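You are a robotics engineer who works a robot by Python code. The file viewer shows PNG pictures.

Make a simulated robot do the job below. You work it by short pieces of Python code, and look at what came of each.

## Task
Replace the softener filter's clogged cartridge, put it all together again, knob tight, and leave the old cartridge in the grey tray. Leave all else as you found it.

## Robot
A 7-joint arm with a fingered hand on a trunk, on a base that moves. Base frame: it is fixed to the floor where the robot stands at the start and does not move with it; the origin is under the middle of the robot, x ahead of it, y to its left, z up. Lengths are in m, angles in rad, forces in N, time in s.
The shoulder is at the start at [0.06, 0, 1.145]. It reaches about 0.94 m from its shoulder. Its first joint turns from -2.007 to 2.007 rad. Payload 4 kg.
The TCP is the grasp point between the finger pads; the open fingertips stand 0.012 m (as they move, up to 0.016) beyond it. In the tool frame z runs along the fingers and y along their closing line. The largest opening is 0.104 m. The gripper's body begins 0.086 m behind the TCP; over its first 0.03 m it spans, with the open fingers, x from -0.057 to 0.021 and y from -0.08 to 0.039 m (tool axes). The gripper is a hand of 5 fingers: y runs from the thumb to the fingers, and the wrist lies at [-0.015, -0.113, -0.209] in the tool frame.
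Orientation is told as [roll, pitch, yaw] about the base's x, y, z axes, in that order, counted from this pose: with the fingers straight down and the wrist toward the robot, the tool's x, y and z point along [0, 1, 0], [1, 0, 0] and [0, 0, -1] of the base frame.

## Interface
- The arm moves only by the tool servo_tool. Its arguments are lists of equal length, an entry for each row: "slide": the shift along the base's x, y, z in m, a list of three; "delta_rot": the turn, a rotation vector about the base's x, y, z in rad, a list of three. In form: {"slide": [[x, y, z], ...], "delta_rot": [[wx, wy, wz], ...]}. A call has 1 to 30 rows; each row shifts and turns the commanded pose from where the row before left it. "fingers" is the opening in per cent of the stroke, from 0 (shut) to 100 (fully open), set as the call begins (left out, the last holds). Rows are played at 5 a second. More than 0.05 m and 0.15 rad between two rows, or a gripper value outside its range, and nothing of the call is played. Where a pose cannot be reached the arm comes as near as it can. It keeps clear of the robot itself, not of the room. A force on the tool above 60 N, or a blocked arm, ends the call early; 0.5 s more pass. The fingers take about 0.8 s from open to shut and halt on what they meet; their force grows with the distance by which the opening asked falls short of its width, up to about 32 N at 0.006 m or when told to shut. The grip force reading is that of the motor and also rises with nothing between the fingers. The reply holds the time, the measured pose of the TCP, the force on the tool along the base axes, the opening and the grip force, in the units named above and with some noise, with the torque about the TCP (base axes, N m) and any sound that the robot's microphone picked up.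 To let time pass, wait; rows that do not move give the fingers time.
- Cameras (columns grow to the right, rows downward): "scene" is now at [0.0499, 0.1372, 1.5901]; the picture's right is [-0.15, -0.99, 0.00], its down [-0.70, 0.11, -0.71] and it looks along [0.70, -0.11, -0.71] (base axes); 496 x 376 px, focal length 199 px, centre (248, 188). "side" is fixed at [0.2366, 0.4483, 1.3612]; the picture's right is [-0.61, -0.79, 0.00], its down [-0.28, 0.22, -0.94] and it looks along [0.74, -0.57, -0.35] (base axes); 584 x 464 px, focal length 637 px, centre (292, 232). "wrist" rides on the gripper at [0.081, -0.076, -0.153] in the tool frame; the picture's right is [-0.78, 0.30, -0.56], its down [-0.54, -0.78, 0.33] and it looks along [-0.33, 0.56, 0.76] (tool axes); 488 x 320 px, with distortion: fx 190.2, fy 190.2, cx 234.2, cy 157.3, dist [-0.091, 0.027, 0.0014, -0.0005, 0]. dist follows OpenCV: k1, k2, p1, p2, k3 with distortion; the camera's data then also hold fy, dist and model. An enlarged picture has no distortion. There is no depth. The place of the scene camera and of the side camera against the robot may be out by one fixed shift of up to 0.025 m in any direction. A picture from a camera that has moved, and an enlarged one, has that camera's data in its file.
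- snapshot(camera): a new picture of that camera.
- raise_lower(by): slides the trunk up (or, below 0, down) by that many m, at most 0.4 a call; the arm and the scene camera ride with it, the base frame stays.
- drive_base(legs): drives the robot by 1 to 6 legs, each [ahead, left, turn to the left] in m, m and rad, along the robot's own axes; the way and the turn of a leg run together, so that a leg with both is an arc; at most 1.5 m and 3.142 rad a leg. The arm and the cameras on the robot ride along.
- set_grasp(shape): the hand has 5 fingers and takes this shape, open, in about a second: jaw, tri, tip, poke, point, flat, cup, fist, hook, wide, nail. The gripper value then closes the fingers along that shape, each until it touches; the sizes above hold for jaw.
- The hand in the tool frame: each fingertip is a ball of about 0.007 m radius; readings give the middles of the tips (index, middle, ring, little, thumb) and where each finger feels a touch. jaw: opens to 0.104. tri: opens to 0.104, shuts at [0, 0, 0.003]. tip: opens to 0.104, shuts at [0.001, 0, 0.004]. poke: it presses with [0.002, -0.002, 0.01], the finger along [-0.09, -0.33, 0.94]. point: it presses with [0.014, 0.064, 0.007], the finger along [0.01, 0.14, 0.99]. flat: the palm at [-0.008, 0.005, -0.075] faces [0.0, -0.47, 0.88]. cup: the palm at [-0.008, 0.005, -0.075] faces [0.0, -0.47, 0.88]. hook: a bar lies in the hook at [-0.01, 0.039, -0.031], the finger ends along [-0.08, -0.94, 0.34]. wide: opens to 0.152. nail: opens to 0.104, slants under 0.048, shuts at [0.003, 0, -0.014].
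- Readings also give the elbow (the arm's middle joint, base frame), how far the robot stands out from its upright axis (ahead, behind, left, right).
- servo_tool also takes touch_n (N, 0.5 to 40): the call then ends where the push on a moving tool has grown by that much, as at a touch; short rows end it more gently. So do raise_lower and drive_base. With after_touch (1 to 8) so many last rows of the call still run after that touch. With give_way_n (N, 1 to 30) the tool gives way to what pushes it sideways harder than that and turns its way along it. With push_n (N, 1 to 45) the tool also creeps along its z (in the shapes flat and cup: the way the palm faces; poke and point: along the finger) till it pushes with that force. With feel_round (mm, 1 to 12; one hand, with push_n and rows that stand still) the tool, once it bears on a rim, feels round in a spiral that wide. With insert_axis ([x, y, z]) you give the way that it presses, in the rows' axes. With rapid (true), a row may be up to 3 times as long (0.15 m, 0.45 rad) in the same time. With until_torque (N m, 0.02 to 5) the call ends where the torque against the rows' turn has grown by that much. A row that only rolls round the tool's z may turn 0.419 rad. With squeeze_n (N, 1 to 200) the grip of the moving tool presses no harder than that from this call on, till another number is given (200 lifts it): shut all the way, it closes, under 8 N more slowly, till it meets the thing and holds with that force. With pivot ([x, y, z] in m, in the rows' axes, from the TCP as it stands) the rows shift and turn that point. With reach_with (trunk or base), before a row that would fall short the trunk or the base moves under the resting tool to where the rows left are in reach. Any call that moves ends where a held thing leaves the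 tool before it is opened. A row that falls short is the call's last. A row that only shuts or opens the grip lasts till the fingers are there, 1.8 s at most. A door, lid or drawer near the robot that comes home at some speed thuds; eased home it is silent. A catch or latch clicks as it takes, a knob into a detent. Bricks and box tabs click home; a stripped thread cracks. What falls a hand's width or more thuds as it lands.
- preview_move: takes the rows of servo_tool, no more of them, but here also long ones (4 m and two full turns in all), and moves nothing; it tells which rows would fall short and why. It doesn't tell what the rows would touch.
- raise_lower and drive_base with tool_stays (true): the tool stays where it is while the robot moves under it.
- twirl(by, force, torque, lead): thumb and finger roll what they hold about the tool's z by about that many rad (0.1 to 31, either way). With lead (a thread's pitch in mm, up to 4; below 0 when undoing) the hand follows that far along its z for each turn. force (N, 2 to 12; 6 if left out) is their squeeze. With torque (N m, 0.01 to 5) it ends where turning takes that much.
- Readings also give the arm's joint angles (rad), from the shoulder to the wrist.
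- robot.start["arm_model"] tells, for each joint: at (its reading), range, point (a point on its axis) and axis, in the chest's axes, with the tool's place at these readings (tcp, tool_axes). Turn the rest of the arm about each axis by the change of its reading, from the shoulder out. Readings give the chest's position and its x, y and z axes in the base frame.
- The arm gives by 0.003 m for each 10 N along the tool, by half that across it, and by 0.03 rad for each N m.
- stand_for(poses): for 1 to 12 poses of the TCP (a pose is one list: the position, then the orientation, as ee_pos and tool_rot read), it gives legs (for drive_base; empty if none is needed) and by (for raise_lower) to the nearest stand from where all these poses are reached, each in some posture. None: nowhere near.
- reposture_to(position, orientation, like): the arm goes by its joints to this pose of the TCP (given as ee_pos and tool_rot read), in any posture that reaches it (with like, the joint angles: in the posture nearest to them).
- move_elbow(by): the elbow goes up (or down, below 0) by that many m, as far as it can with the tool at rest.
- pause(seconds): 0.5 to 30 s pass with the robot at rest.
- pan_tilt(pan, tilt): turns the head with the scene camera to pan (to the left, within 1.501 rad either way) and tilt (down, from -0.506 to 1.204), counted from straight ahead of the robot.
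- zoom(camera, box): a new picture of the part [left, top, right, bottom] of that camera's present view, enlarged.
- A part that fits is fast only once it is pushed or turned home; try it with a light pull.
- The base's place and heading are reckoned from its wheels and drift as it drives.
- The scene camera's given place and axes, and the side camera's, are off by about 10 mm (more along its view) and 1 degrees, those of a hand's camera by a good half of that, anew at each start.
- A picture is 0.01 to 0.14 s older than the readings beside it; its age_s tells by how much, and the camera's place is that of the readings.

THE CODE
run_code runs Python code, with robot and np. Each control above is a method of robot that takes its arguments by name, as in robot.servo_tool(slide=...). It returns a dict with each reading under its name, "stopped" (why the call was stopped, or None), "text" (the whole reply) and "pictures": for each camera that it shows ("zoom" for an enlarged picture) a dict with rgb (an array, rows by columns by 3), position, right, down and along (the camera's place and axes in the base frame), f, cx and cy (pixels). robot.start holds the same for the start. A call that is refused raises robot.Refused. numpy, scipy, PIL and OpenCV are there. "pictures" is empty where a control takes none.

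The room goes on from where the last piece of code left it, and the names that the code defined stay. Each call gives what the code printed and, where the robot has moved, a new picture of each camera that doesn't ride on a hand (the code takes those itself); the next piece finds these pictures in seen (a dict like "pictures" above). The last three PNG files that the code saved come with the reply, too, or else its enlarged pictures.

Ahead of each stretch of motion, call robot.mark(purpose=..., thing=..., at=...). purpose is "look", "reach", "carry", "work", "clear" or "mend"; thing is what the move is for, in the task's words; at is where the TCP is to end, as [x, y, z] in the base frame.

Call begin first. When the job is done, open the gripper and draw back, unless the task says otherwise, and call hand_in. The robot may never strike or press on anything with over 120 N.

Request:
begin()

```text
The code runs in /workdir/runs/start0.
clock: 0.0
ee_pos: [0.4934, -0.0123, 1.1296]
tool_rot: [0.0, 0.001, 0.001]
wrist_force: [0.2, 0.2, 0.4]
torque: [-0.04, 0.0, 0.02]
opening: 0.1034
grip_force: 0.1
shape: jaw
fingertips: [[0.0058, 0.0584, 0.0032], [-0.0107, 0.0592, 0.0043], [-0.0273, 0.0591, -0.0003], [-0.0431, 0.0575, -0.0192], [0.0001, -0.0584, 0.0022]]
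joint angles: [0.351, 0.019, 0.267, 2.012, 0.103, 0.469, -0.162]
elbow: [0.066, -0.0023, 1.4932]
trunk travel left (down, up): [-0.725, 0.265]
robot x, y, heading: [-0.0046, 0.0003, 0.003]
stands out: [0.57, 0.276, 0.276, 0.276]
chest position: [0.0006, -0.0011, 1.1443]
chest axes: [[1.0, 0.0, -0.0008], [0.0, 1.0, -0.0006], [0.0008, 0.0006, 1.0]]
head pan, tilt: [-0.15, 0.782]
at 0 s; pictures: scene, side
```

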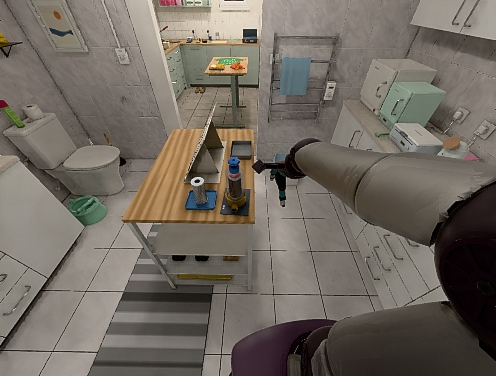

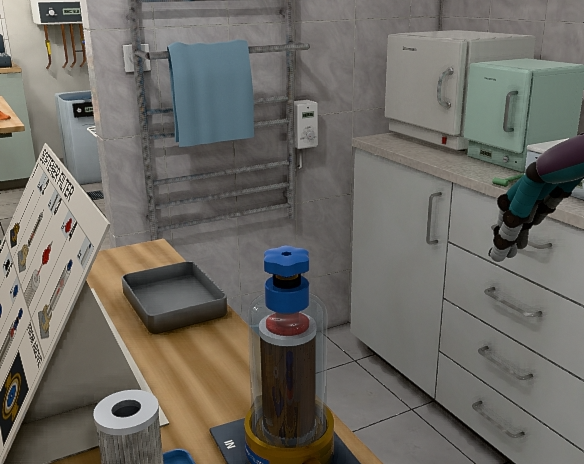

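```python
print(robot.start.keys())
for k,v in robot.start.items():
    if k not in ('pictures','text'): print(k, v)
for c,p in robot.start['pictures'].items():
    print(c,{k:v for k,v in p.items() if k!='rgb'})
from PIL import Image
def save(p,name):
    Image.fromarray(p['rgb']).save(name)
z=robot.zoom(camera='scene',box=[170,100,280,225]); save(z['pictures']['zoom'],'z1.png'); print({k:v for k,v in z['pictures']['zoom'].items() if k!='rgb'})
z=robot.zoom(camera='side',box=[200,230,380,464]); save(z['pictures']['zoom'],'z2.png')
z=robot.zoom(camera='side',box=[0,130,180,464]); save(z['pictures']['zoom'],'z3.png')
```

```text
dict_keys(['stopped', 'text', 'clock', 'ee_pos', 'tool_rot', 'wrist_force', 'torque', 'opening', 'grip_force', 'shape', 'fingertips', 'joint angles', 'elbow', 'trunk travel left (down, up)', 'robot x, y, heading', 'stands out', 'chest position', 'chest axes', 'head pan, tilt', 'pictures', 'arm_model'])
stopped None
clock 0.0
ee_pos [0.4934, -0.0123, 1.1296]
tool_rot [0.0, 0.001, 0.001]
wrist_force [0.2, 0.2, 0.4]
torque [-0.04, 0.0, 0.02]
opening 0.1034
grip_force 0.1
shape jaw
fingertips [[0.0058, 0.0584, 0.0032], [-0.0107, 0.0592, 0.0043], [-0.0273, 0.0591, -0.0003], [-0.0431, 0.0575, -0.0192], [0.0001, -0.0584, 0.0022]]
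joint angles [0.351, 0.019, 0.267, 2.012, 0.103, 0.469, -0.162]
elbow [0.066, -0.0023, 1.4932]
trunk travel left (down, up) [-0.725, 0.265]
robot x, y, heading [-0.0046, 0.0003, 0.003]
stands out [0.57, 0.276, 0.276, 0.276]
chest position [0.0006, -0.0011, 1.1443]
chest axes [[1.0, 0.0, -0.0008], [0.0, 1.0, -0.0006], [0.0008, 0.0006, 1.0]]
head pan, tilt [-0.15, 0.782]
arm_model {'at': [0.35168, 0.01972, 0.26773, 2.01167, 0.10263, 0.46914, -0.16197], 'range': [[-1.95477, 1.95477], [-0.31416, 2.70526], [-2.56563, 2.56563], [0.03491, 2.6529], [-2.86234, 2.86234], [-2.00713, 2.00713], [-3.00197, 3.00197]], 'point': [[0.0592, -0.0006, -0.0998], [0.0591, -0.0007, 0.0002], [0.0609, -0.0014, 0.1051], [0.0653, -0.0032, 0.3501], [0.1654, -0.0114, 0.3005], [0.378, -0.0286, 0.195], [0.4202, -0.0286, 0.1391]], 'axis': [[0.0008, 0.0006, -1.0], [0.3444, 0.9388, 0.0008], [0.0177, -0.0074, 0.9998], [0.0838, 0.9965, 0.0058], [0.8935, -0.0725, -0.4431], [0.1286, 0.9869, 0.0977], [0.6025, 0.0005, -0.7981]], 'slides': [False, False, False, False, False, False, False], 'tcp': [0.4917, -0.0135, -0.0141], 'tool_axes': [[-0.0001, 1.0, 0.0005], [1.0, 0.0001, 0.0009], [0.0009, 0.0005, -1.0]]}
scene {'position': array([0.0499, 0.1372, 1.5901]), 'right': array([-1.500e-01, -9.887e-01,  7.000e-04]), 'down': array([-0.6976,  0.1054, -0.7087]), 'along': array([ 0.7006, -0.1068, -0.7055]), 'f': 199.3, 'cx': 248.0, 'cy': 188.0, 'age_s': 0.033}
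wrist {'position': array([0.4169, 0.0689, 1.2822]), 'right': array([ 0.2973, -0.7753,  0.5572]), 'down': array([-0.777 , -0.5356, -0.3309]), 'along': array([ 0.555 , -0.3346, -0.7616]), 'f': 190.2, 'cx': 234.2, 'cy': 157.3, 'fy': 190.2, 'dist': array([-0.091 ,  0.027 ,  0.0014, -0.0005,  0.    ]), 'model': 'radial', 'age_s': 0.038}
side {'position': array([0.2366, 0.4483, 1.3612]), 'right': array([-0.6149, -0.7886,  0.    ]), 'down': array([-0.2794,  0.2179, -0.9351]), 'along': array([ 0.7375, -0.575 , -0.3543]), 'f': 637.4, 'cx': 292.0, 'cy': 232.0, 'age_s': 0.022}
{'position': array([0.0499, 0.1372, 1.5901]), 'right': array([-1.500e-01, -9.887e-01,  7.000e-04]), 'down': array([-0.6976,  0.1054, -0.7087]), 'along': array([ 0.7006, -0.1068, -0.7055]), 'f': 599.4, 'cx': 317.2, 'cy': 264.7, 'age_s': 0.033}
at 0 s; pictures: z1.png, z2.png, z3.png
```

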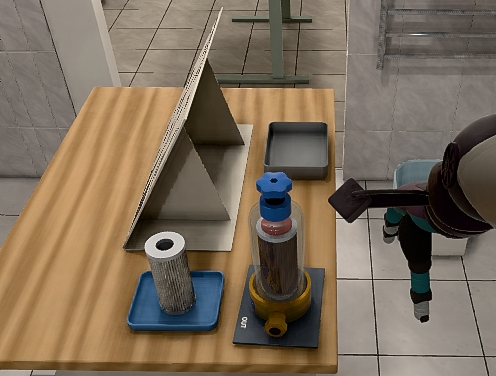

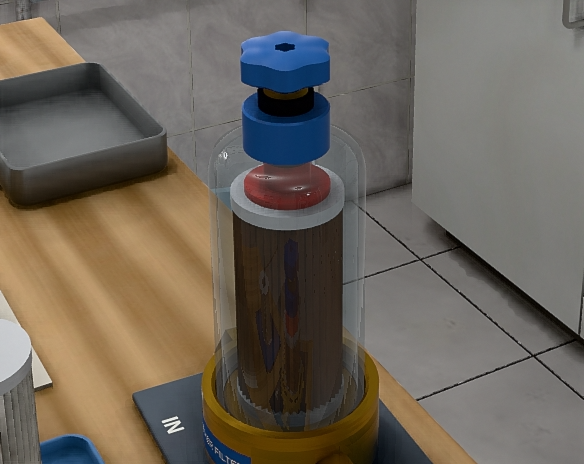

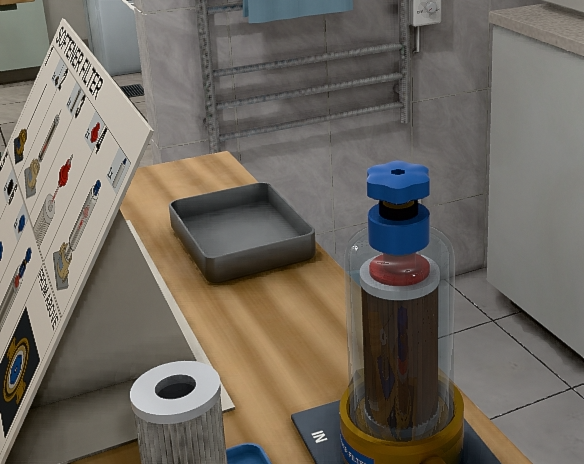

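```python
z=robot.zoom(camera='side',box=[0,140,120,300]); save(z['pictures']['zoom'],'z1.png');Z1=z['pictures']['zoom']
z=robot.zoom(camera='side',box=[0,280,120,440]); save(z['pictures']['zoom'],'z2.png');Z2=z['pictures']['zoom']
z=robot.zoom(camera='side',box=[240,240,340,350]); save(z['pictures']['zoom'],'z3.png');Z3=z['pictures']['zoom']
```

```text
at 0 s; pictures: z1.png, z2.png, z3.png
```

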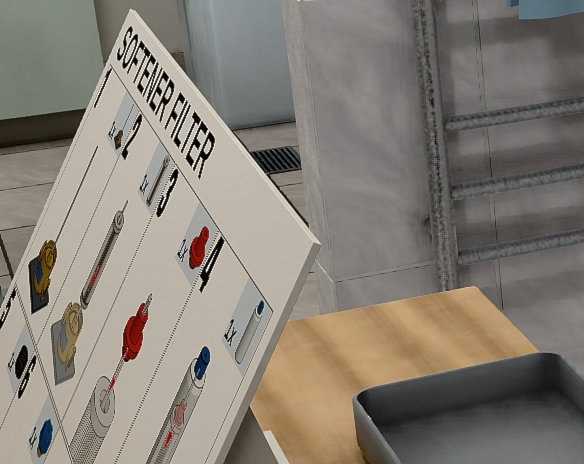

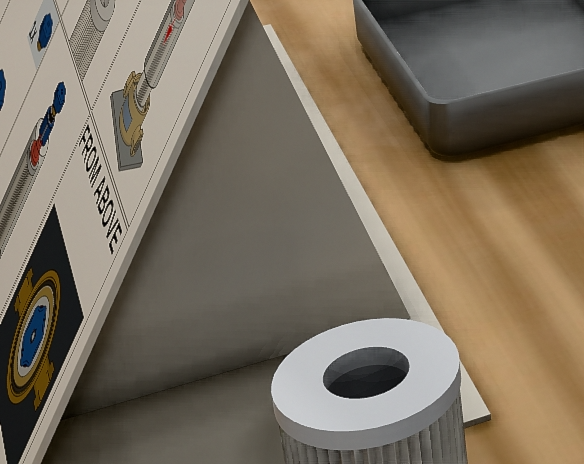

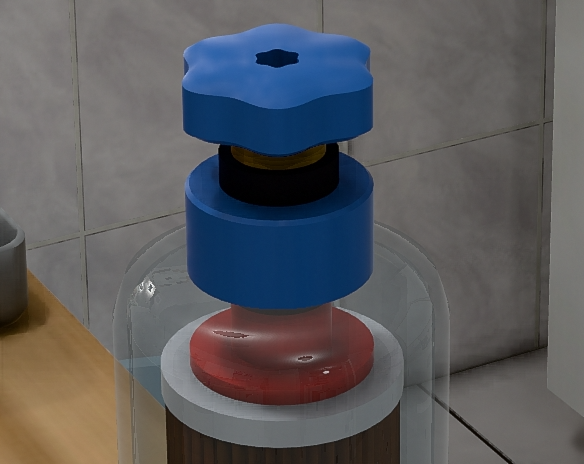

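```python
import cv2
def ray(p,u,v):
    if 'dist' in p and p.get('dist') is not None and np.any(p['dist']):
        K=np.array([[p['f'],0,p['cx']],[0,p.get('fy',p['f']),p['cy']],[0,0,1]])
        x,y=cv2.undistortPoints(np.array([[[u,v]]],float),K,np.array(p['dist']))[0,0]
    else:
        x=(u-p['cx'])/p['f']; y=(v-p['cy'])/p['f']
    d=np.array(p['along'])+x*np.array(p['right'])+y*np.array(p['down'])
    return np.array(p['position']),d/np.linalg.norm(d)
def tri(*obs):
    A=np.zeros((3,3));b=np.zeros(3);R=[]
    for p,u,v in obs:
        o,d=ray(p,u,v);M=np.eye(3)-np.outer(d,d);A+=M;b+=M@o;R.append((M,o))
    X=np.linalg.solve(A,b)
    return X,[round(float(np.linalg.norm(M@(X-o))),4) for M,o in R]
def onz(p,u,v,z):
    o,d=ray(p,u,v);return o+d*(z-o[2])/d[2]
def proj(p,X):
    X=np.array(X,float)-p['position']; c=np.array([X@p['right'],X@p['down'],X@p['along']])
    x,y=c[0]/c[2],c[1]/c[2]
    if 'dist' in p and p.get('dist') is not None:
        k1,k2,p1,p2,k3=p['dist'];r2=x*x+y*y;s=1+k1*r2+k2*r2*r2
        x,y=x*s+2*p1*x*y+p2*(r2+2*x*x),y*s+p1*(r2+2*y*y)+2*p2*x*y
    return np.array([p['f']*x+p['cx'],p.get('fy',p['f'])*y+p['cy']])
def zoom(cam,box,name=None):
    p=robot.zoom(camera=cam,box=[int(b) for b in box])['pictures']['zoom']
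    if name: save(p,name)
    return p
np.set_printoptions(precision=4,suppress=True)
S1=zoom('scene',[205,150,270,222],'z1.png')
S2=zoom('scene',[175,165,235,222],'z2.png')
S3=zoom('side',[190,340,390,464],'z3.png')
for p in (S1,S2,S3,Z1,Z2,Z3): print({k:v for k,v in p.items() if k!='rgb'},p['rgb'].shape)
```

```text
{'position': array([0.0499, 0.1372, 1.5901]), 'right': array([-0.15  , -0.9887,  0.0007]), 'down': array([-0.6976,  0.1054, -0.7087]), 'along': array([ 0.7006, -0.1068, -0.7055]), 'f': 1040.7, 'cx': 302.8, 'cy': 198.4, 'age_s': 0.033} (376, 496, 3)
{'position': array([0.0499, 0.1372, 1.5901]), 'right': array([-0.15  , -0.9887,  0.0007]), 'down': array([-0.6976,  0.1054, -0.7087]), 'along': array([ 0.7006, -0.1068, -0.7055]), 'f': 1314.6, 'cx': 531.6, 'cy': 151.7, 'age_s': 0.033} (376, 496, 3)
{'position': array([0.2366, 0.4483, 1.3612]), 'right': array([-0.6149, -0.7886,  0.    ]), 'down': array([-0.2794,  0.2179, -0.9351]), 'along': array([ 0.7375, -0.575 , -0.3543]), 'f': 1861.3, 'cx': 297.8, 'cy': -213.4, 'age_s': 0.022} (464, 584, 3)
{'position': array([0.2366, 0.4483, 1.3612]), 'right': array([-0.6149, -0.7886,  0.    ]), 'down': array([-0.2794,  0.2179, -0.9351]), 'along': array([ 0.7375, -0.575 , -0.3543]), 'f': 1848.5, 'cx': 846.8, 'cy': 266.8, 'age_s': 0.022} (464, 584, 3)
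{'position': array([0.2366, 0.4483, 1.3612]), 'right': array([-0.6149, -0.7886,  0.    ]), 'down': array([-0.2794,  0.2179, -0.9351]), 'along': array([ 0.7375, -0.575 , -0.3543]), 'f': 1848.5, 'cx': 846.8, 'cy': -139.2, 'age_s': 0.022} (464, 584, 3)
{'position': array([0.2366, 0.4483, 1.3612]), 'right': array([-0.6149, -0.7886,  0.    ]), 'down': array([-0.2794,  0.2179, -0.9351]), 'along': array([ 0.7375, -0.575 , -0.3543]), 'f': 2688.7, 'cx': 300.4, 'cy': -33.7, 'age_s': 0.022} (464, 584, 3)
at 0 s; pictures: z1.png, z2.png, z3.png
```

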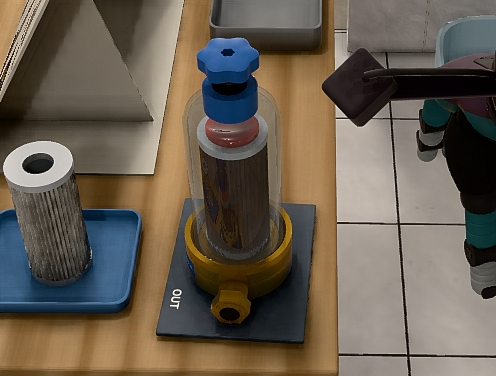

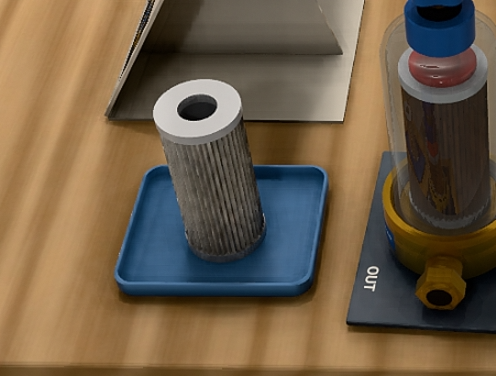

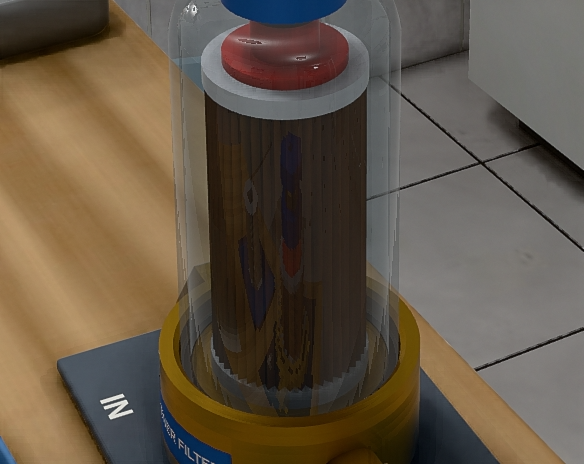

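```python
sc=robot.start['pictures']['scene']; sd=robot.start['pictures']['side']
print('knob top',tri((S1,227,52),(Z3,277,57)))
print('new cart top',tri((S2,197,107),(Z2,366,372)))
T1=zoom('scene',[222,132,262,166],'z1.png')
T2=zoom('side',[110,250,240,345],'z2.png')
C1=zoom('scene',[175,95,235,190],'z3.png')
```

```text
knob top (array([0.6884, 0.0994, 1.1182]), [0.0049, 0.0049])
new cart top (array([0.7245, 0.2625, 0.992 ]), [0.0037, 0.0037])
at 0 s; pictures: z1.png, z2.png, z3.png
```

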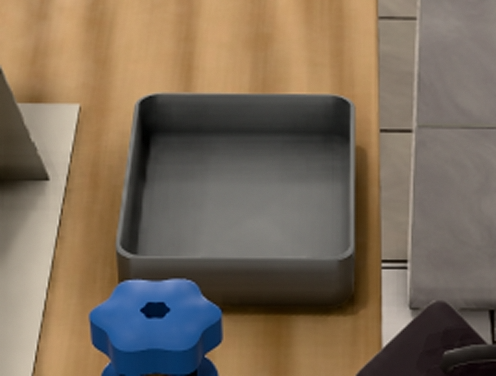

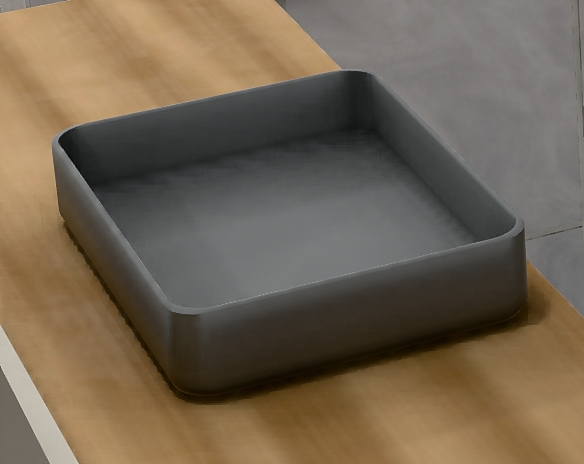

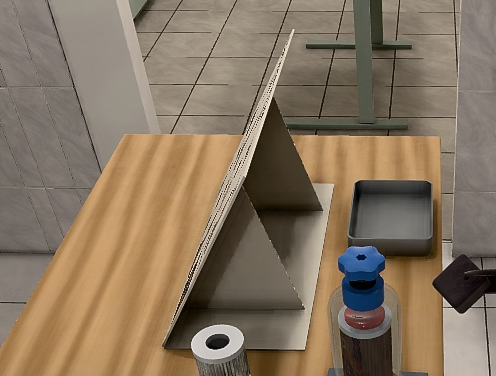

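```python
print('tray rim near-left',tri((T1,121,255),(T2,178,311)))
print('tray rim near-right',tri((T1,352,255),(T2,522,228)))
print('tray rim far-left',tri((T1,139,98),(T2,56,138)))
print('tray rim far-right',tri((T1,350,99),(T2,362,71)))
print('card top far',tri((C1,293,30),(Z1,133,10)))
print('card top near',tri((C1,246,177),(Z1,320,243)))
print('card base near right',tri((S2,344,121),(Z2,491,416)))
w=robot.snapshot(camera='wrist')['pictures']['wrist']; W0=w
Image.fromarray(w['rgb']).resize((976,640),Image.LANCZOS).save('z1.png')
for nm,(u,v) in dict(nl=(122,221),nr=(255,222),fl=(174,129),fr=(256,129)).items(): print(nm,onz(sc,u,v,0.86))
```

```text
tray rim near-left (array([1.0277, 0.0951, 0.9043]), [0.0069, 0.0069])
tray rim near-right (array([ 1.0079, -0.0266,  0.9053]), [0.0068, 0.0068])
tray rim far-left (array([1.1769, 0.0714, 0.9066]), [0.0066, 0.0066])
tray rim far-right (array([ 1.1601, -0.0497,  0.9064]), [0.0077, 0.0077])
card top far (array([1.2364, 0.1469, 1.1323]), [0.0085, 0.0085])
card top near (array([0.8398, 0.2124, 1.1296]), [0.0064, 0.0064])
card base near right (array([0.8299, 0.1714, 0.8677]), [0.0041, 0.0041])
nl [0.6529 0.6123 0.86  ]
nr [0.5591 0.028  0.86  ]
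fl [1.4672 0.4745 0.86  ]
fr [ 1.3772 -0.1245  0.86  ]
at 0 s; pictures: z1.png
```

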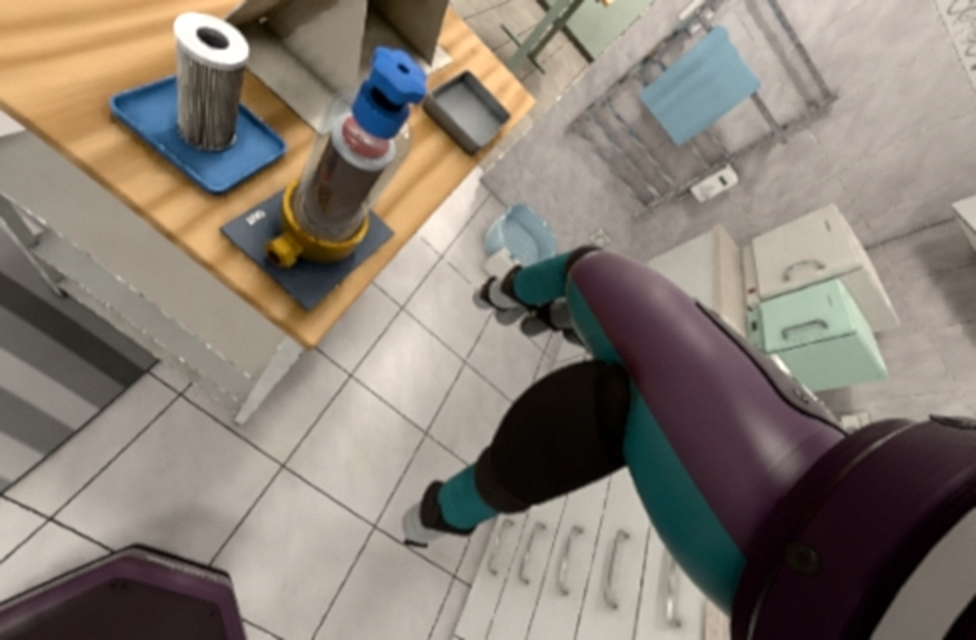

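```python
W1=zoom('wrist',[100,10,230,160],'z1.png')
W2=zoom('wrist',[45,0,155,100],'z2.png')
print({k:v for k,v in W1.items() if k!='rgb'})
# rectify card: collect zooms
tiles=[zoom('side',b) for b in ([0,135,100,215],[0,195,100,275],[20,195,120,275],[0,255,100,335],[0,315,100,395],[0,375,100,455])]
P_far=np.array([1.2364,0.1469,1.1323]);P_near=np.array([0.8398,0.2124,1.1296])
# use side camera only
P_far=onz(Z1,133,10,1.131);P_near=onz(Z1,320,243,1.131)
ex=(P_near-P_far);L=np.linalg.norm(ex);ex/=L
n=np.cross([0,0,1],-ex)
print(P_far,P_near,L,n)
o,d=ray(Z2,40,464)
t=((P_near-o)@ex)/(d@ex);Pb=o+t*d;print(Pb)
ey=Pb-P_near;ey/=np.linalg.norm(ey);print(ey)
res=3000
U,V=np.meshgrid(np.arange(-0.005,L+0.005,1/res),np.arange(-0.005,0.31,1/res))
X=P_far+U[...,None]*ex+V[...,None]*ey
out=np.zeros(U.shape+(3,),np.uint8)
for p in tiles:
    Y=X-p['position'];zc=Y@p['along'];u=p['f']*(Y@p['right'])/zc+p['cx'];v=p['f']*(Y@p['down'])/zc+p['cy']
    m=(u>1)&(v>1)&(u<p['rgb'].shape[1]-2)&(v<p['rgb'].shape[0]-2)
    r=cv2.remap(p['rgb'],u.astype(np.float32),v.astype(np.float32),cv2.INTER_CUBIC)
    out[m]=r[m]
Image.fromarray(out).save('z3.png')
```

```text
{'position': array([0.4169, 0.0689, 1.2822]), 'right': array([ 0.2973, -0.7753,  0.5572]), 'down': array([-0.777 , -0.5356, -0.3309]), 'along': array([ 0.555 , -0.3346, -0.7616]), 'f': 376.6, 'cx': 391.3, 'cy': 315.6, 'age_s': 0.038}
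[1.2766 0.1398 1.131 ] [0.8529 0.2108 1.131 ] 0.42959872157782725 [ 0.1654  0.9862 -0.    ]
[0.8741 0.337  0.9016]
[ 0.0806  0.4804 -0.8734]
at 0 s; pictures: z1.png, z2.png, z3.png
```

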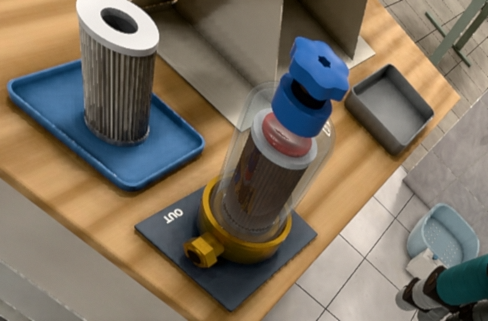

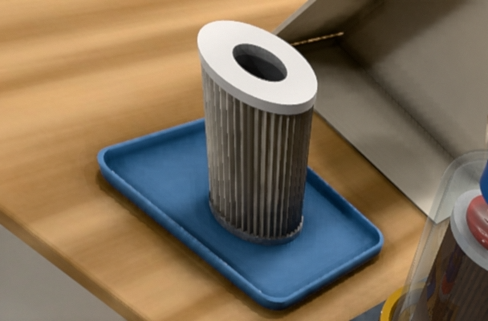

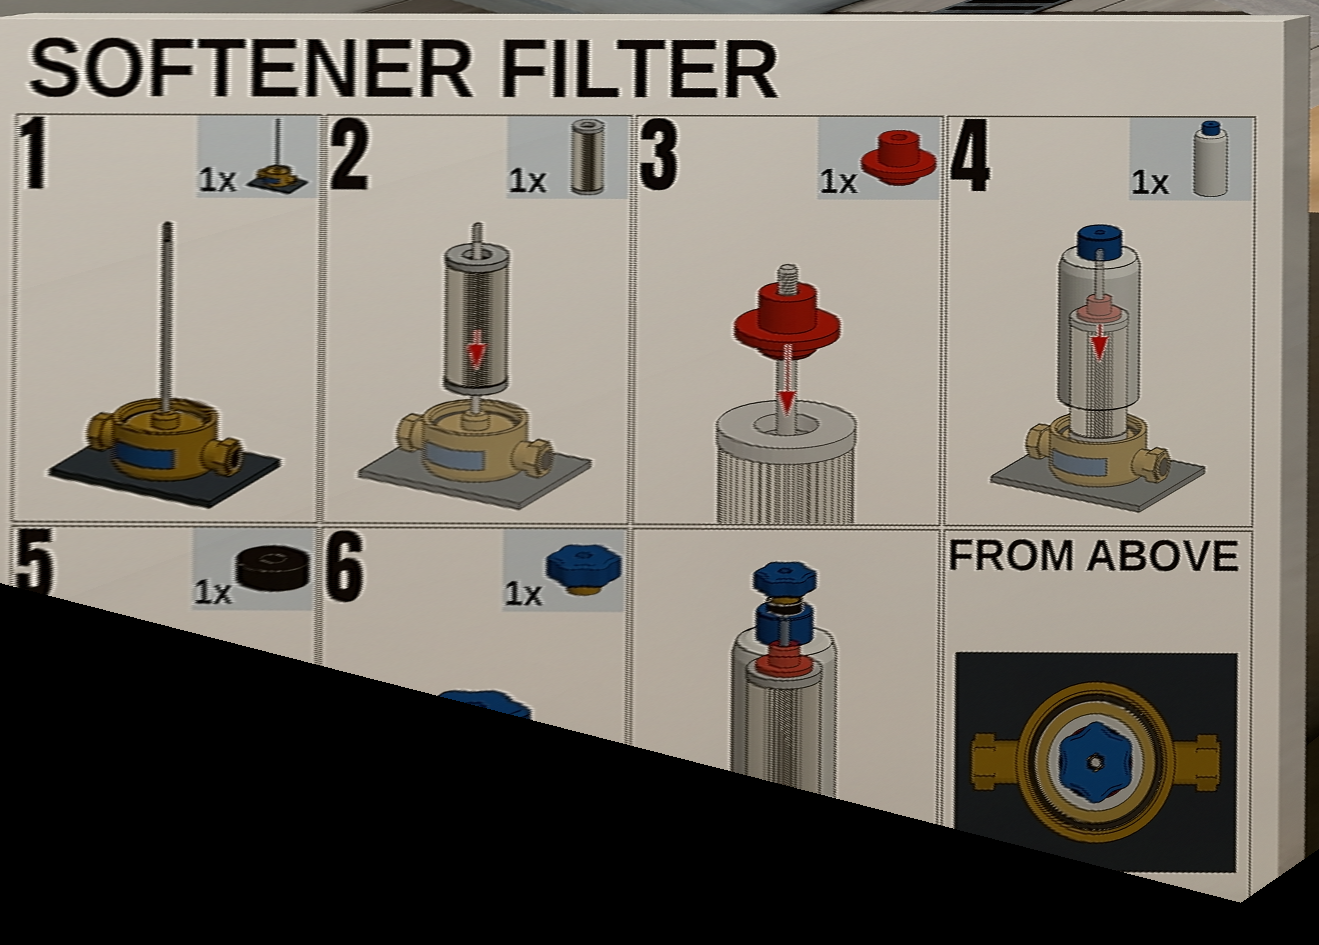

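```python
print('knob 3 views',tri((S1,227,52),(Z3,277,57),(W1,325,63)))
print('cart 3 views',tri((S2,197,107),(Z2,366,372),(W2,259,62)))
print('table corner',tri((sc,255,222),(W1,251,331)), tri((sc,255,222),(W0,156,173.5)))
print('leg floor',onz(sc,249,290,0),onz(W0,121,211,0))
for uv in [(232,375),(232,352),(245,336),(290,320),(330,319)]: print(uv,onz(sc,*uv,0.3),onz(sc,*uv,0.2))
for uv in [(0,302),(67,273),(113,286),(122,318)]: print(uv,onz(W0,*uv,0.3))
print('cabinet foot',onz(sc,336,215,0),onz(sc,385,310,0))
poses=[[0.69,0.10,1.11,0,0,0.87],[0.69,0.10,1.32,0,0,0.87],[1.08,0.02,0.98,0,0,0.5],[0.70,0.46,1.04,0,0,0.87],[0.92,0.05,0.87,0,0,0.8],[0.725,0.26,0.98,0,0,0.6]]
r=robot.stand_for(poses=poses);print(r['text'])
zoom('scene',[110,190,340,376],'z1.png')
```

```text
knob 3 views (array([0.6784, 0.1054, 1.1228]), [0.007, 0.0059, 0.0053])
cart 3 views (array([0.7108, 0.2653, 1.0028]), [0.0065, 0.0045, 0.0033])
table corner (array([0.6341, 0.0227, 0.7571]), [0.0105, 0.0105]) (array([0.5674, 0.0358, 0.852 ]), [0.0094, 0.0094])
leg floor [0.5602 0.0511 0.    ] [0.5715 0.0551 0.    ]
(232, 375) [0.1046 0.2045 0.3   ] [0.1088 0.2097 0.2   ]
(232, 352) [0.1886 0.1966 0.3   ] [0.1994 0.2012 0.2   ]
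(245, 336) [0.2435 0.1229 0.3   ] [0.2585 0.1218 0.2   ]
(290, 320) [ 0.2772 -0.1322  0.3   ] [ 0.2948 -0.1531  0.2   ]
(330, 319) [ 0.2486 -0.3523  0.3   ] [ 0.264  -0.3902  0.2   ]
(0, 302) [0.1594 0.2079 0.3   ]
(67, 273) [0.2649 0.1006 0.3   ]
(113, 286) [ 0.2707 -0.0696  0.3   ]
(122, 318) [ 0.1836 -0.1598  0.3   ]
cabinet foot [ 1.1213 -0.9128  0.    ] [ 0.2879 -0.8708  0.    ]
legs: [[0.3, -0.075, 0.0]]
by: 0.0
at 0 s; pictures: scene, side, z1.png
```

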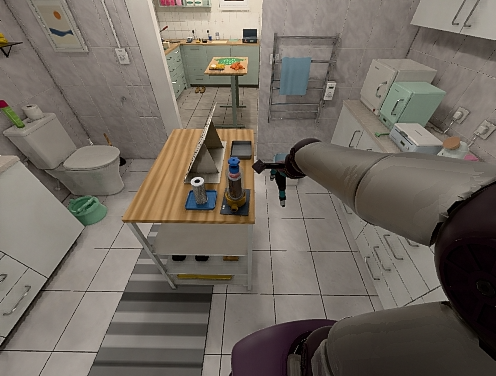

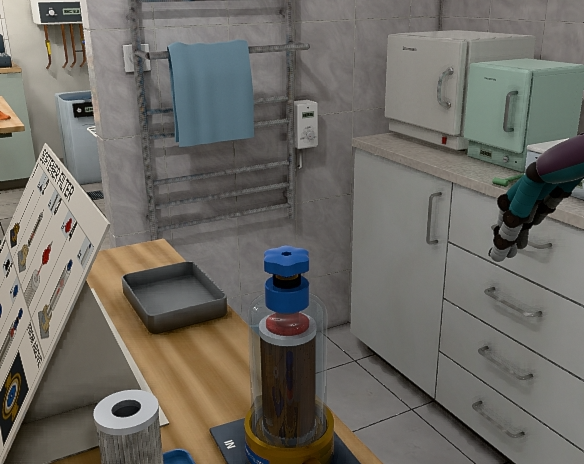

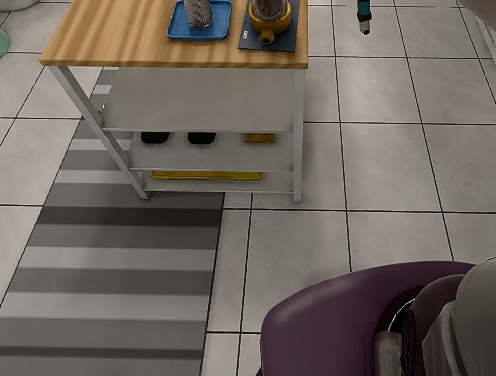

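```python
from scipy.spatial.transform import Rotation as Rot
from scipy.optimize import least_squares
AM=robot.start['arm_model']
R0=np.array([[0,1,0],[1,0,0],[0,0,-1]],float).T
def Rtool(rpy): return Rot.from_euler('xyz',rpy).as_matrix()@R0
def fk(q):
    R=np.eye(3);t=np.zeros(3);pts=[]
    for i in range(7):
        p=np.array(AM['point'][i]);a=np.array(AM['axis'][i]);a=a/np.linalg.norm(a)
        pts.append(R@p+t)
        Ri=Rot.from_rotvec(a*(q[i]-AM['at'][i])).as_matrix()
        t=R@(p-Ri@p)+t;R=R@Ri
    return R@np.array(AM['tcp'])+t,R@np.array(AM['tool_axes']).T,pts
lo,hi=np.array(AM['range']).T
def ik(pos,rpy,base,q0,h=1.1443):
    Rb=Rot.from_euler('z',base[2]).as_matrix();o=np.array([base[0],base[1],h])
    P=Rb.T@(np.array(pos)-o);Rt=Rb.T@Rtool(rpy)
    def f(q):
        p,R,_=fk(q);return np.r_[(p-P)*100,Rot.from_matrix(R@Rt.T).as_rotvec()*30,(q-q0)*0.05]
    s=least_squares(f,np.clip(q0,lo+1e-3,hi-1e-3),bounds=(lo,hi));p,R,pts=fk(s.x)
    return s.x,np.linalg.norm(p-P),[Rb@x+o for x in pts]
base=(0.29,-0.19,0.42);q=np.array(AM['at'])
for nm,pos,yaw in [('knob',[0.68,0.105,1.115],0.8),('strip',[0.93,0.03,0.88],0.8),('knob',[0.68,0.105,1.115],0.8),('up',[0.68,0.105,1.33],0.8),('left',[0.70,0.46,1.06],0.8),('up',[0.68,0.105,1.26],0.8),('tray',[1.08,0.02,0.99],0.5),('new',[0.71,0.265,0.99],0.6)]:
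    q,e,pts=ik(pos,[0,0,yaw],base,q);print(nm,q.round(2),round(e,4),'elbow',pts[3].round(2),'wrist',pts[5].round(2))
```

```text
knob [ 0.24  0.05  0.42  2.03  0.24  0.44 -0.39] 0.0 elbow [ 0.36 -0.16  1.49] wrist [0.61 0.01 1.32]
strip [ 0.53  1.03  0.48  1.42  0.07  0.25 -0.81] 0.0 elbow [ 0.64 -0.2   1.32] wrist [ 0.86 -0.06  1.09]
knob [ 0.4   0.06  0.59  2.03  0.21  0.44 -0.36] 0.0 elbow [ 0.36 -0.17  1.49] wrist [0.61 0.01 1.32]
up [ 0.43 -0.08  0.55  1.51  0.22  1.08 -0.29] 0.0 elbow [ 0.31 -0.17  1.49] wrist [0.61 0.01 1.54]
left [-0.63  0.89  0.05  0.97 -0.33  0.69  0.46] 0.0 elbow [0.48 0.07 1.37] wrist [0.63 0.37 1.27]
up [-0.46 -0.08 -0.26  1.72  0.12  0.87 -0.24] 0.0 elbow [ 0.33 -0.19  1.49] wrist [0.61 0.01 1.47]
tray [ 0.21  1.13 -0.07  0.71  0.38  0.71 -0.52] 0.0 elbow [ 0.65 -0.1   1.29] wrist [ 0.99 -0.05  1.2 ]
new [-0.87  0.65 -0.51  1.72  0.39  0.23  0.01] 0.0 elbow [0.4  0.04 1.42] wrist [0.62 0.19 1.2 ]
at 0 s; pictures: none, as the robot has not moved
```

```python
robot.mark(purpose='reach',thing='softener filter knob',at=[0.745,0.0,1.13])
r=robot.drive_base(legs=[[0.246,-0.248,0.42]]);print(r['text'])
LOG=[]
def snap(tag,show=None):
    s=robot.snapshot(camera='wrist');w=s['pictures']['wrist']
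    LOG.append(dict(tag=tag,w=w,r={k:v for k,v in s.items() if k not in('pictures',)}))
    if show: Image.fromarray(w['rgb']).resize((976,640),Image.LANCZOS).save(show)
    return w
w=snap('afterdrive','z1.png');print(LOG[-1]['r'])
```

```text
clock: 2.6
ee_pos: [0.7447, -0.0034, 1.1307]
tool_rot: [-0.001, 0.001, 0.415]
wrist_force: [-1.0, 0.9, 1.0]
torque: [-0.01, 0.03, -0.01]
opening: 0.1034
grip_force: 0.0
shape: jaw
fingertips: [[0.0058, 0.0584, 0.0032], [-0.0107, 0.0592, 0.0043], [-0.0273, 0.0591, -0.0003], [-0.0431, 0.0575, -0.0192], [0.0001, -0.0584, 0.0022]]
joint angles: [0.351, 0.021, 0.269, 2.011, 0.099, 0.469, -0.161]
elbow: [0.3485, -0.1694, 1.4929]
trunk travel left (down, up): [-0.725, 0.265]
robot x, y, heading: [0.2868, -0.1905, 0.415]
stands out: [0.57, 0.276, 0.276, 0.276]
chest position: [0.2888, -0.19, 1.1451]
chest axes: [[0.9157, 0.4018, -0.0009], [-0.4018, 0.9157, -0.0005], [0.0007, 0.0008, 1.0]]
head pan, tilt: [-0.15, 0.782]
{'stopped': None, 'text': 'taken', 'taken': ''}
at 3 s; pictures: scene, side, z1.png
```

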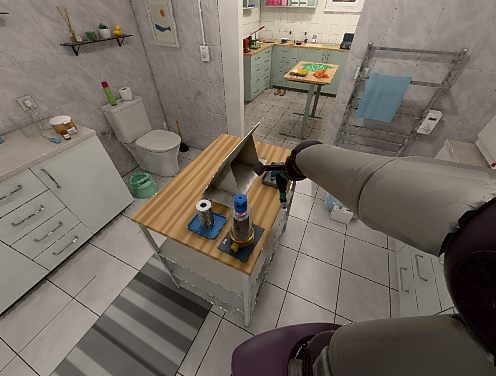

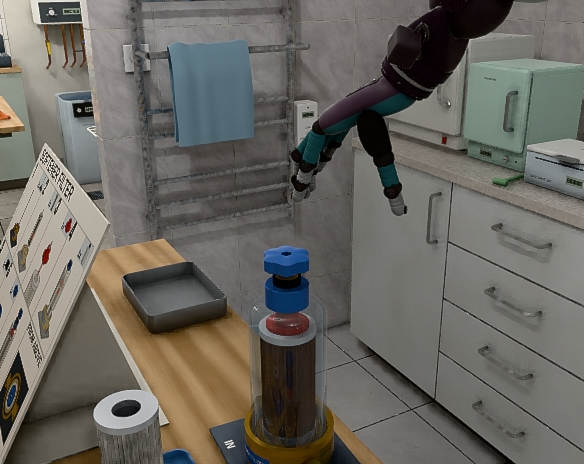

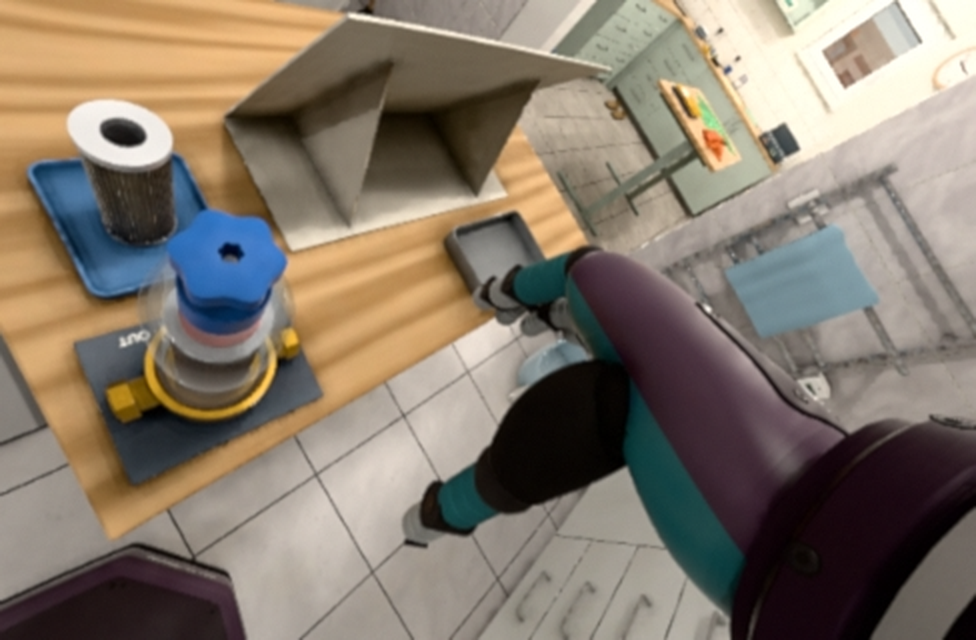

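```python
RA=r
def tips(r):
    R=Rtool(r['tool_rot']);return np.array(r['ee_pos'])+np.array(r['fingertips'])@R.T
def overlay(p,pts,name,rad=None,scale=2):
    im=cv2.resize(p['rgb'],None,fx=scale,fy=scale,interpolation=cv2.INTER_CUBIC)
    for X in pts:
        u,v=(proj(p,X)+0.5)*scale-0.5
        if rad:
            dz=(np.array(X)-p['position'])@p['along'];cv2.circle(im,(int(round(u)),int(round(v))),int(round(rad*p['f']/dz*scale)),(255,0,0),1,cv2.LINE_AA)
        cv2.drawMarker(im,(int(round(u)),int(round(v))),(0,255,0),cv2.MARKER_CROSS,9,1)
    Image.fromarray(im).save(name)
A_sd=zoom('side',[280,130,420,235]);overlay(A_sd,tips(RA),'z1.png',0.007)
A_w=zoom('wrist',[180,125,330,285]);overlay(A_w,tips(RA),'z2.png',0.007)
A_w2=zoom('wrist',[20,40,200,250]);overlay(A_w2,[[0.6784,0.1054,1.1228],[0.7108,0.2653,1.0028]],'z3.png')
```

```text
at 3 s; pictures: z1.png, z2.png, z3.png
```

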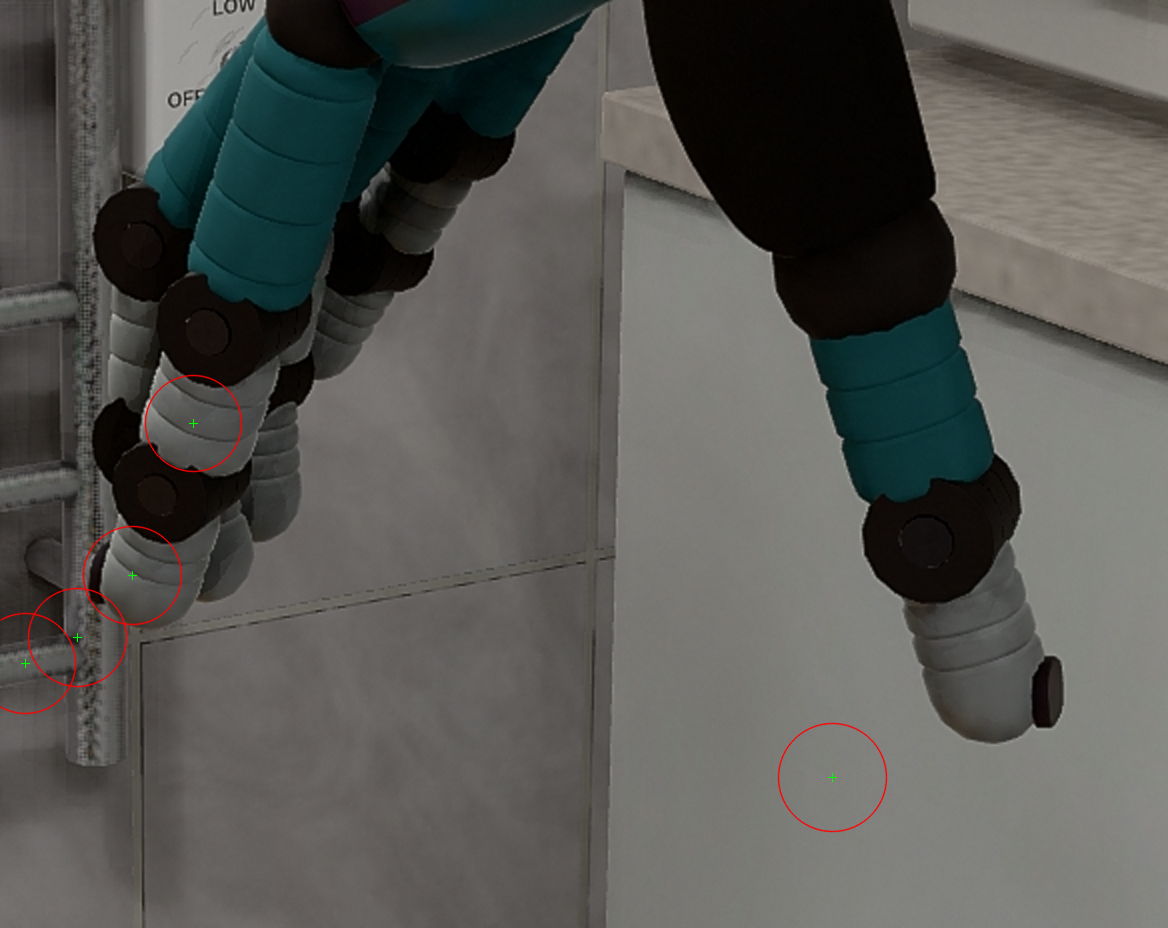

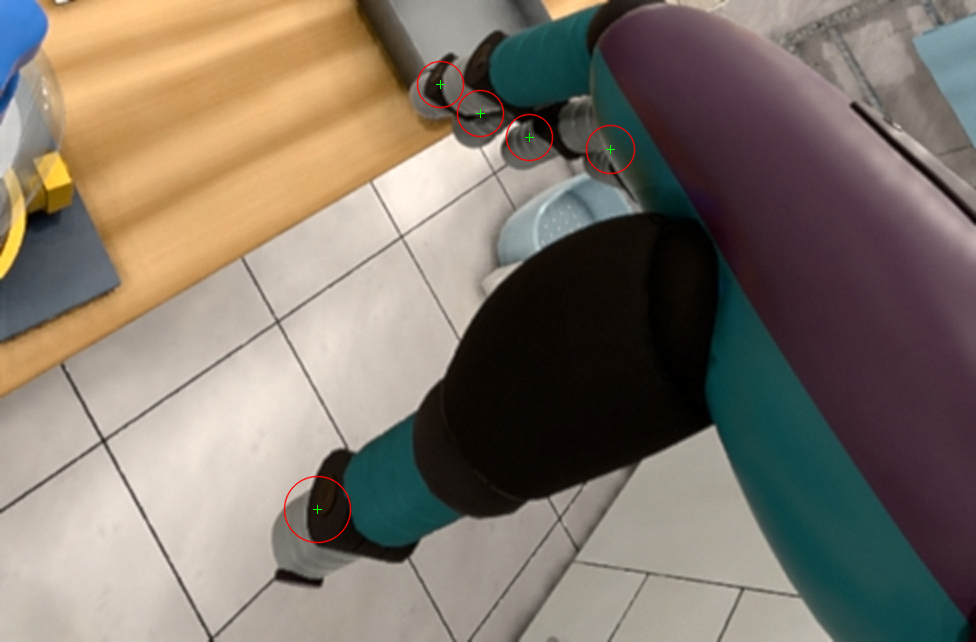

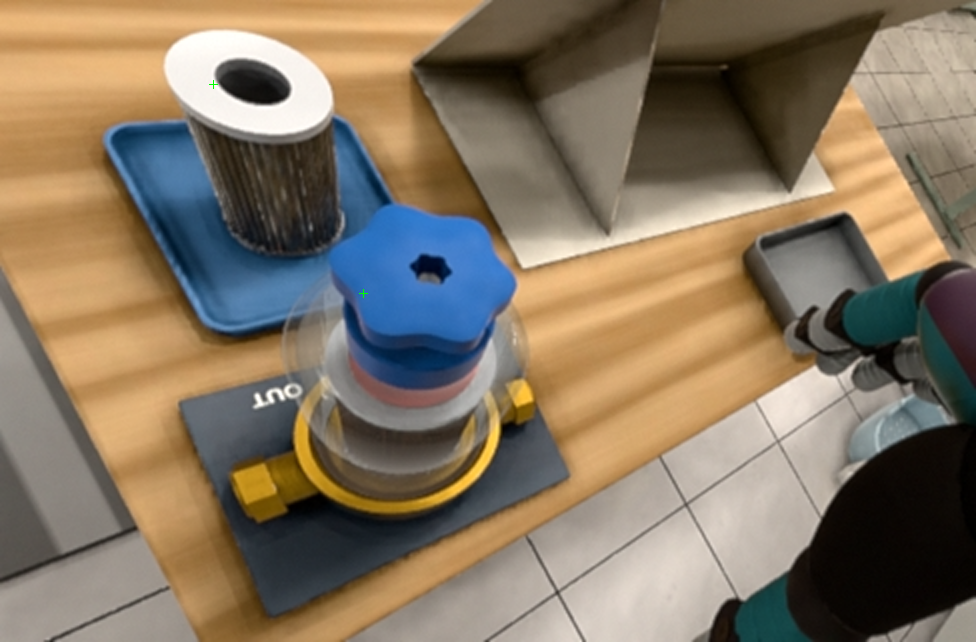

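```python
def show(p,name,scale=2):
    Image.fromarray(cv2.resize(p['rgb'],None,fx=scale,fy=scale,interpolation=cv2.INTER_CUBIC)).save(name)
A_sc=zoom('scene',[180,180,285,265]);show(A_sc,'z1.png')
A_sc2=zoom('scene',[225,115,315,215]);show(A_sc2,'z2.png')
A_sd2=zoom('side',[80,235,370,464]);show(A_sd2,'z3.png')
```

```text
at 3 s; pictures: z1.png, z2.png, z3.png
```

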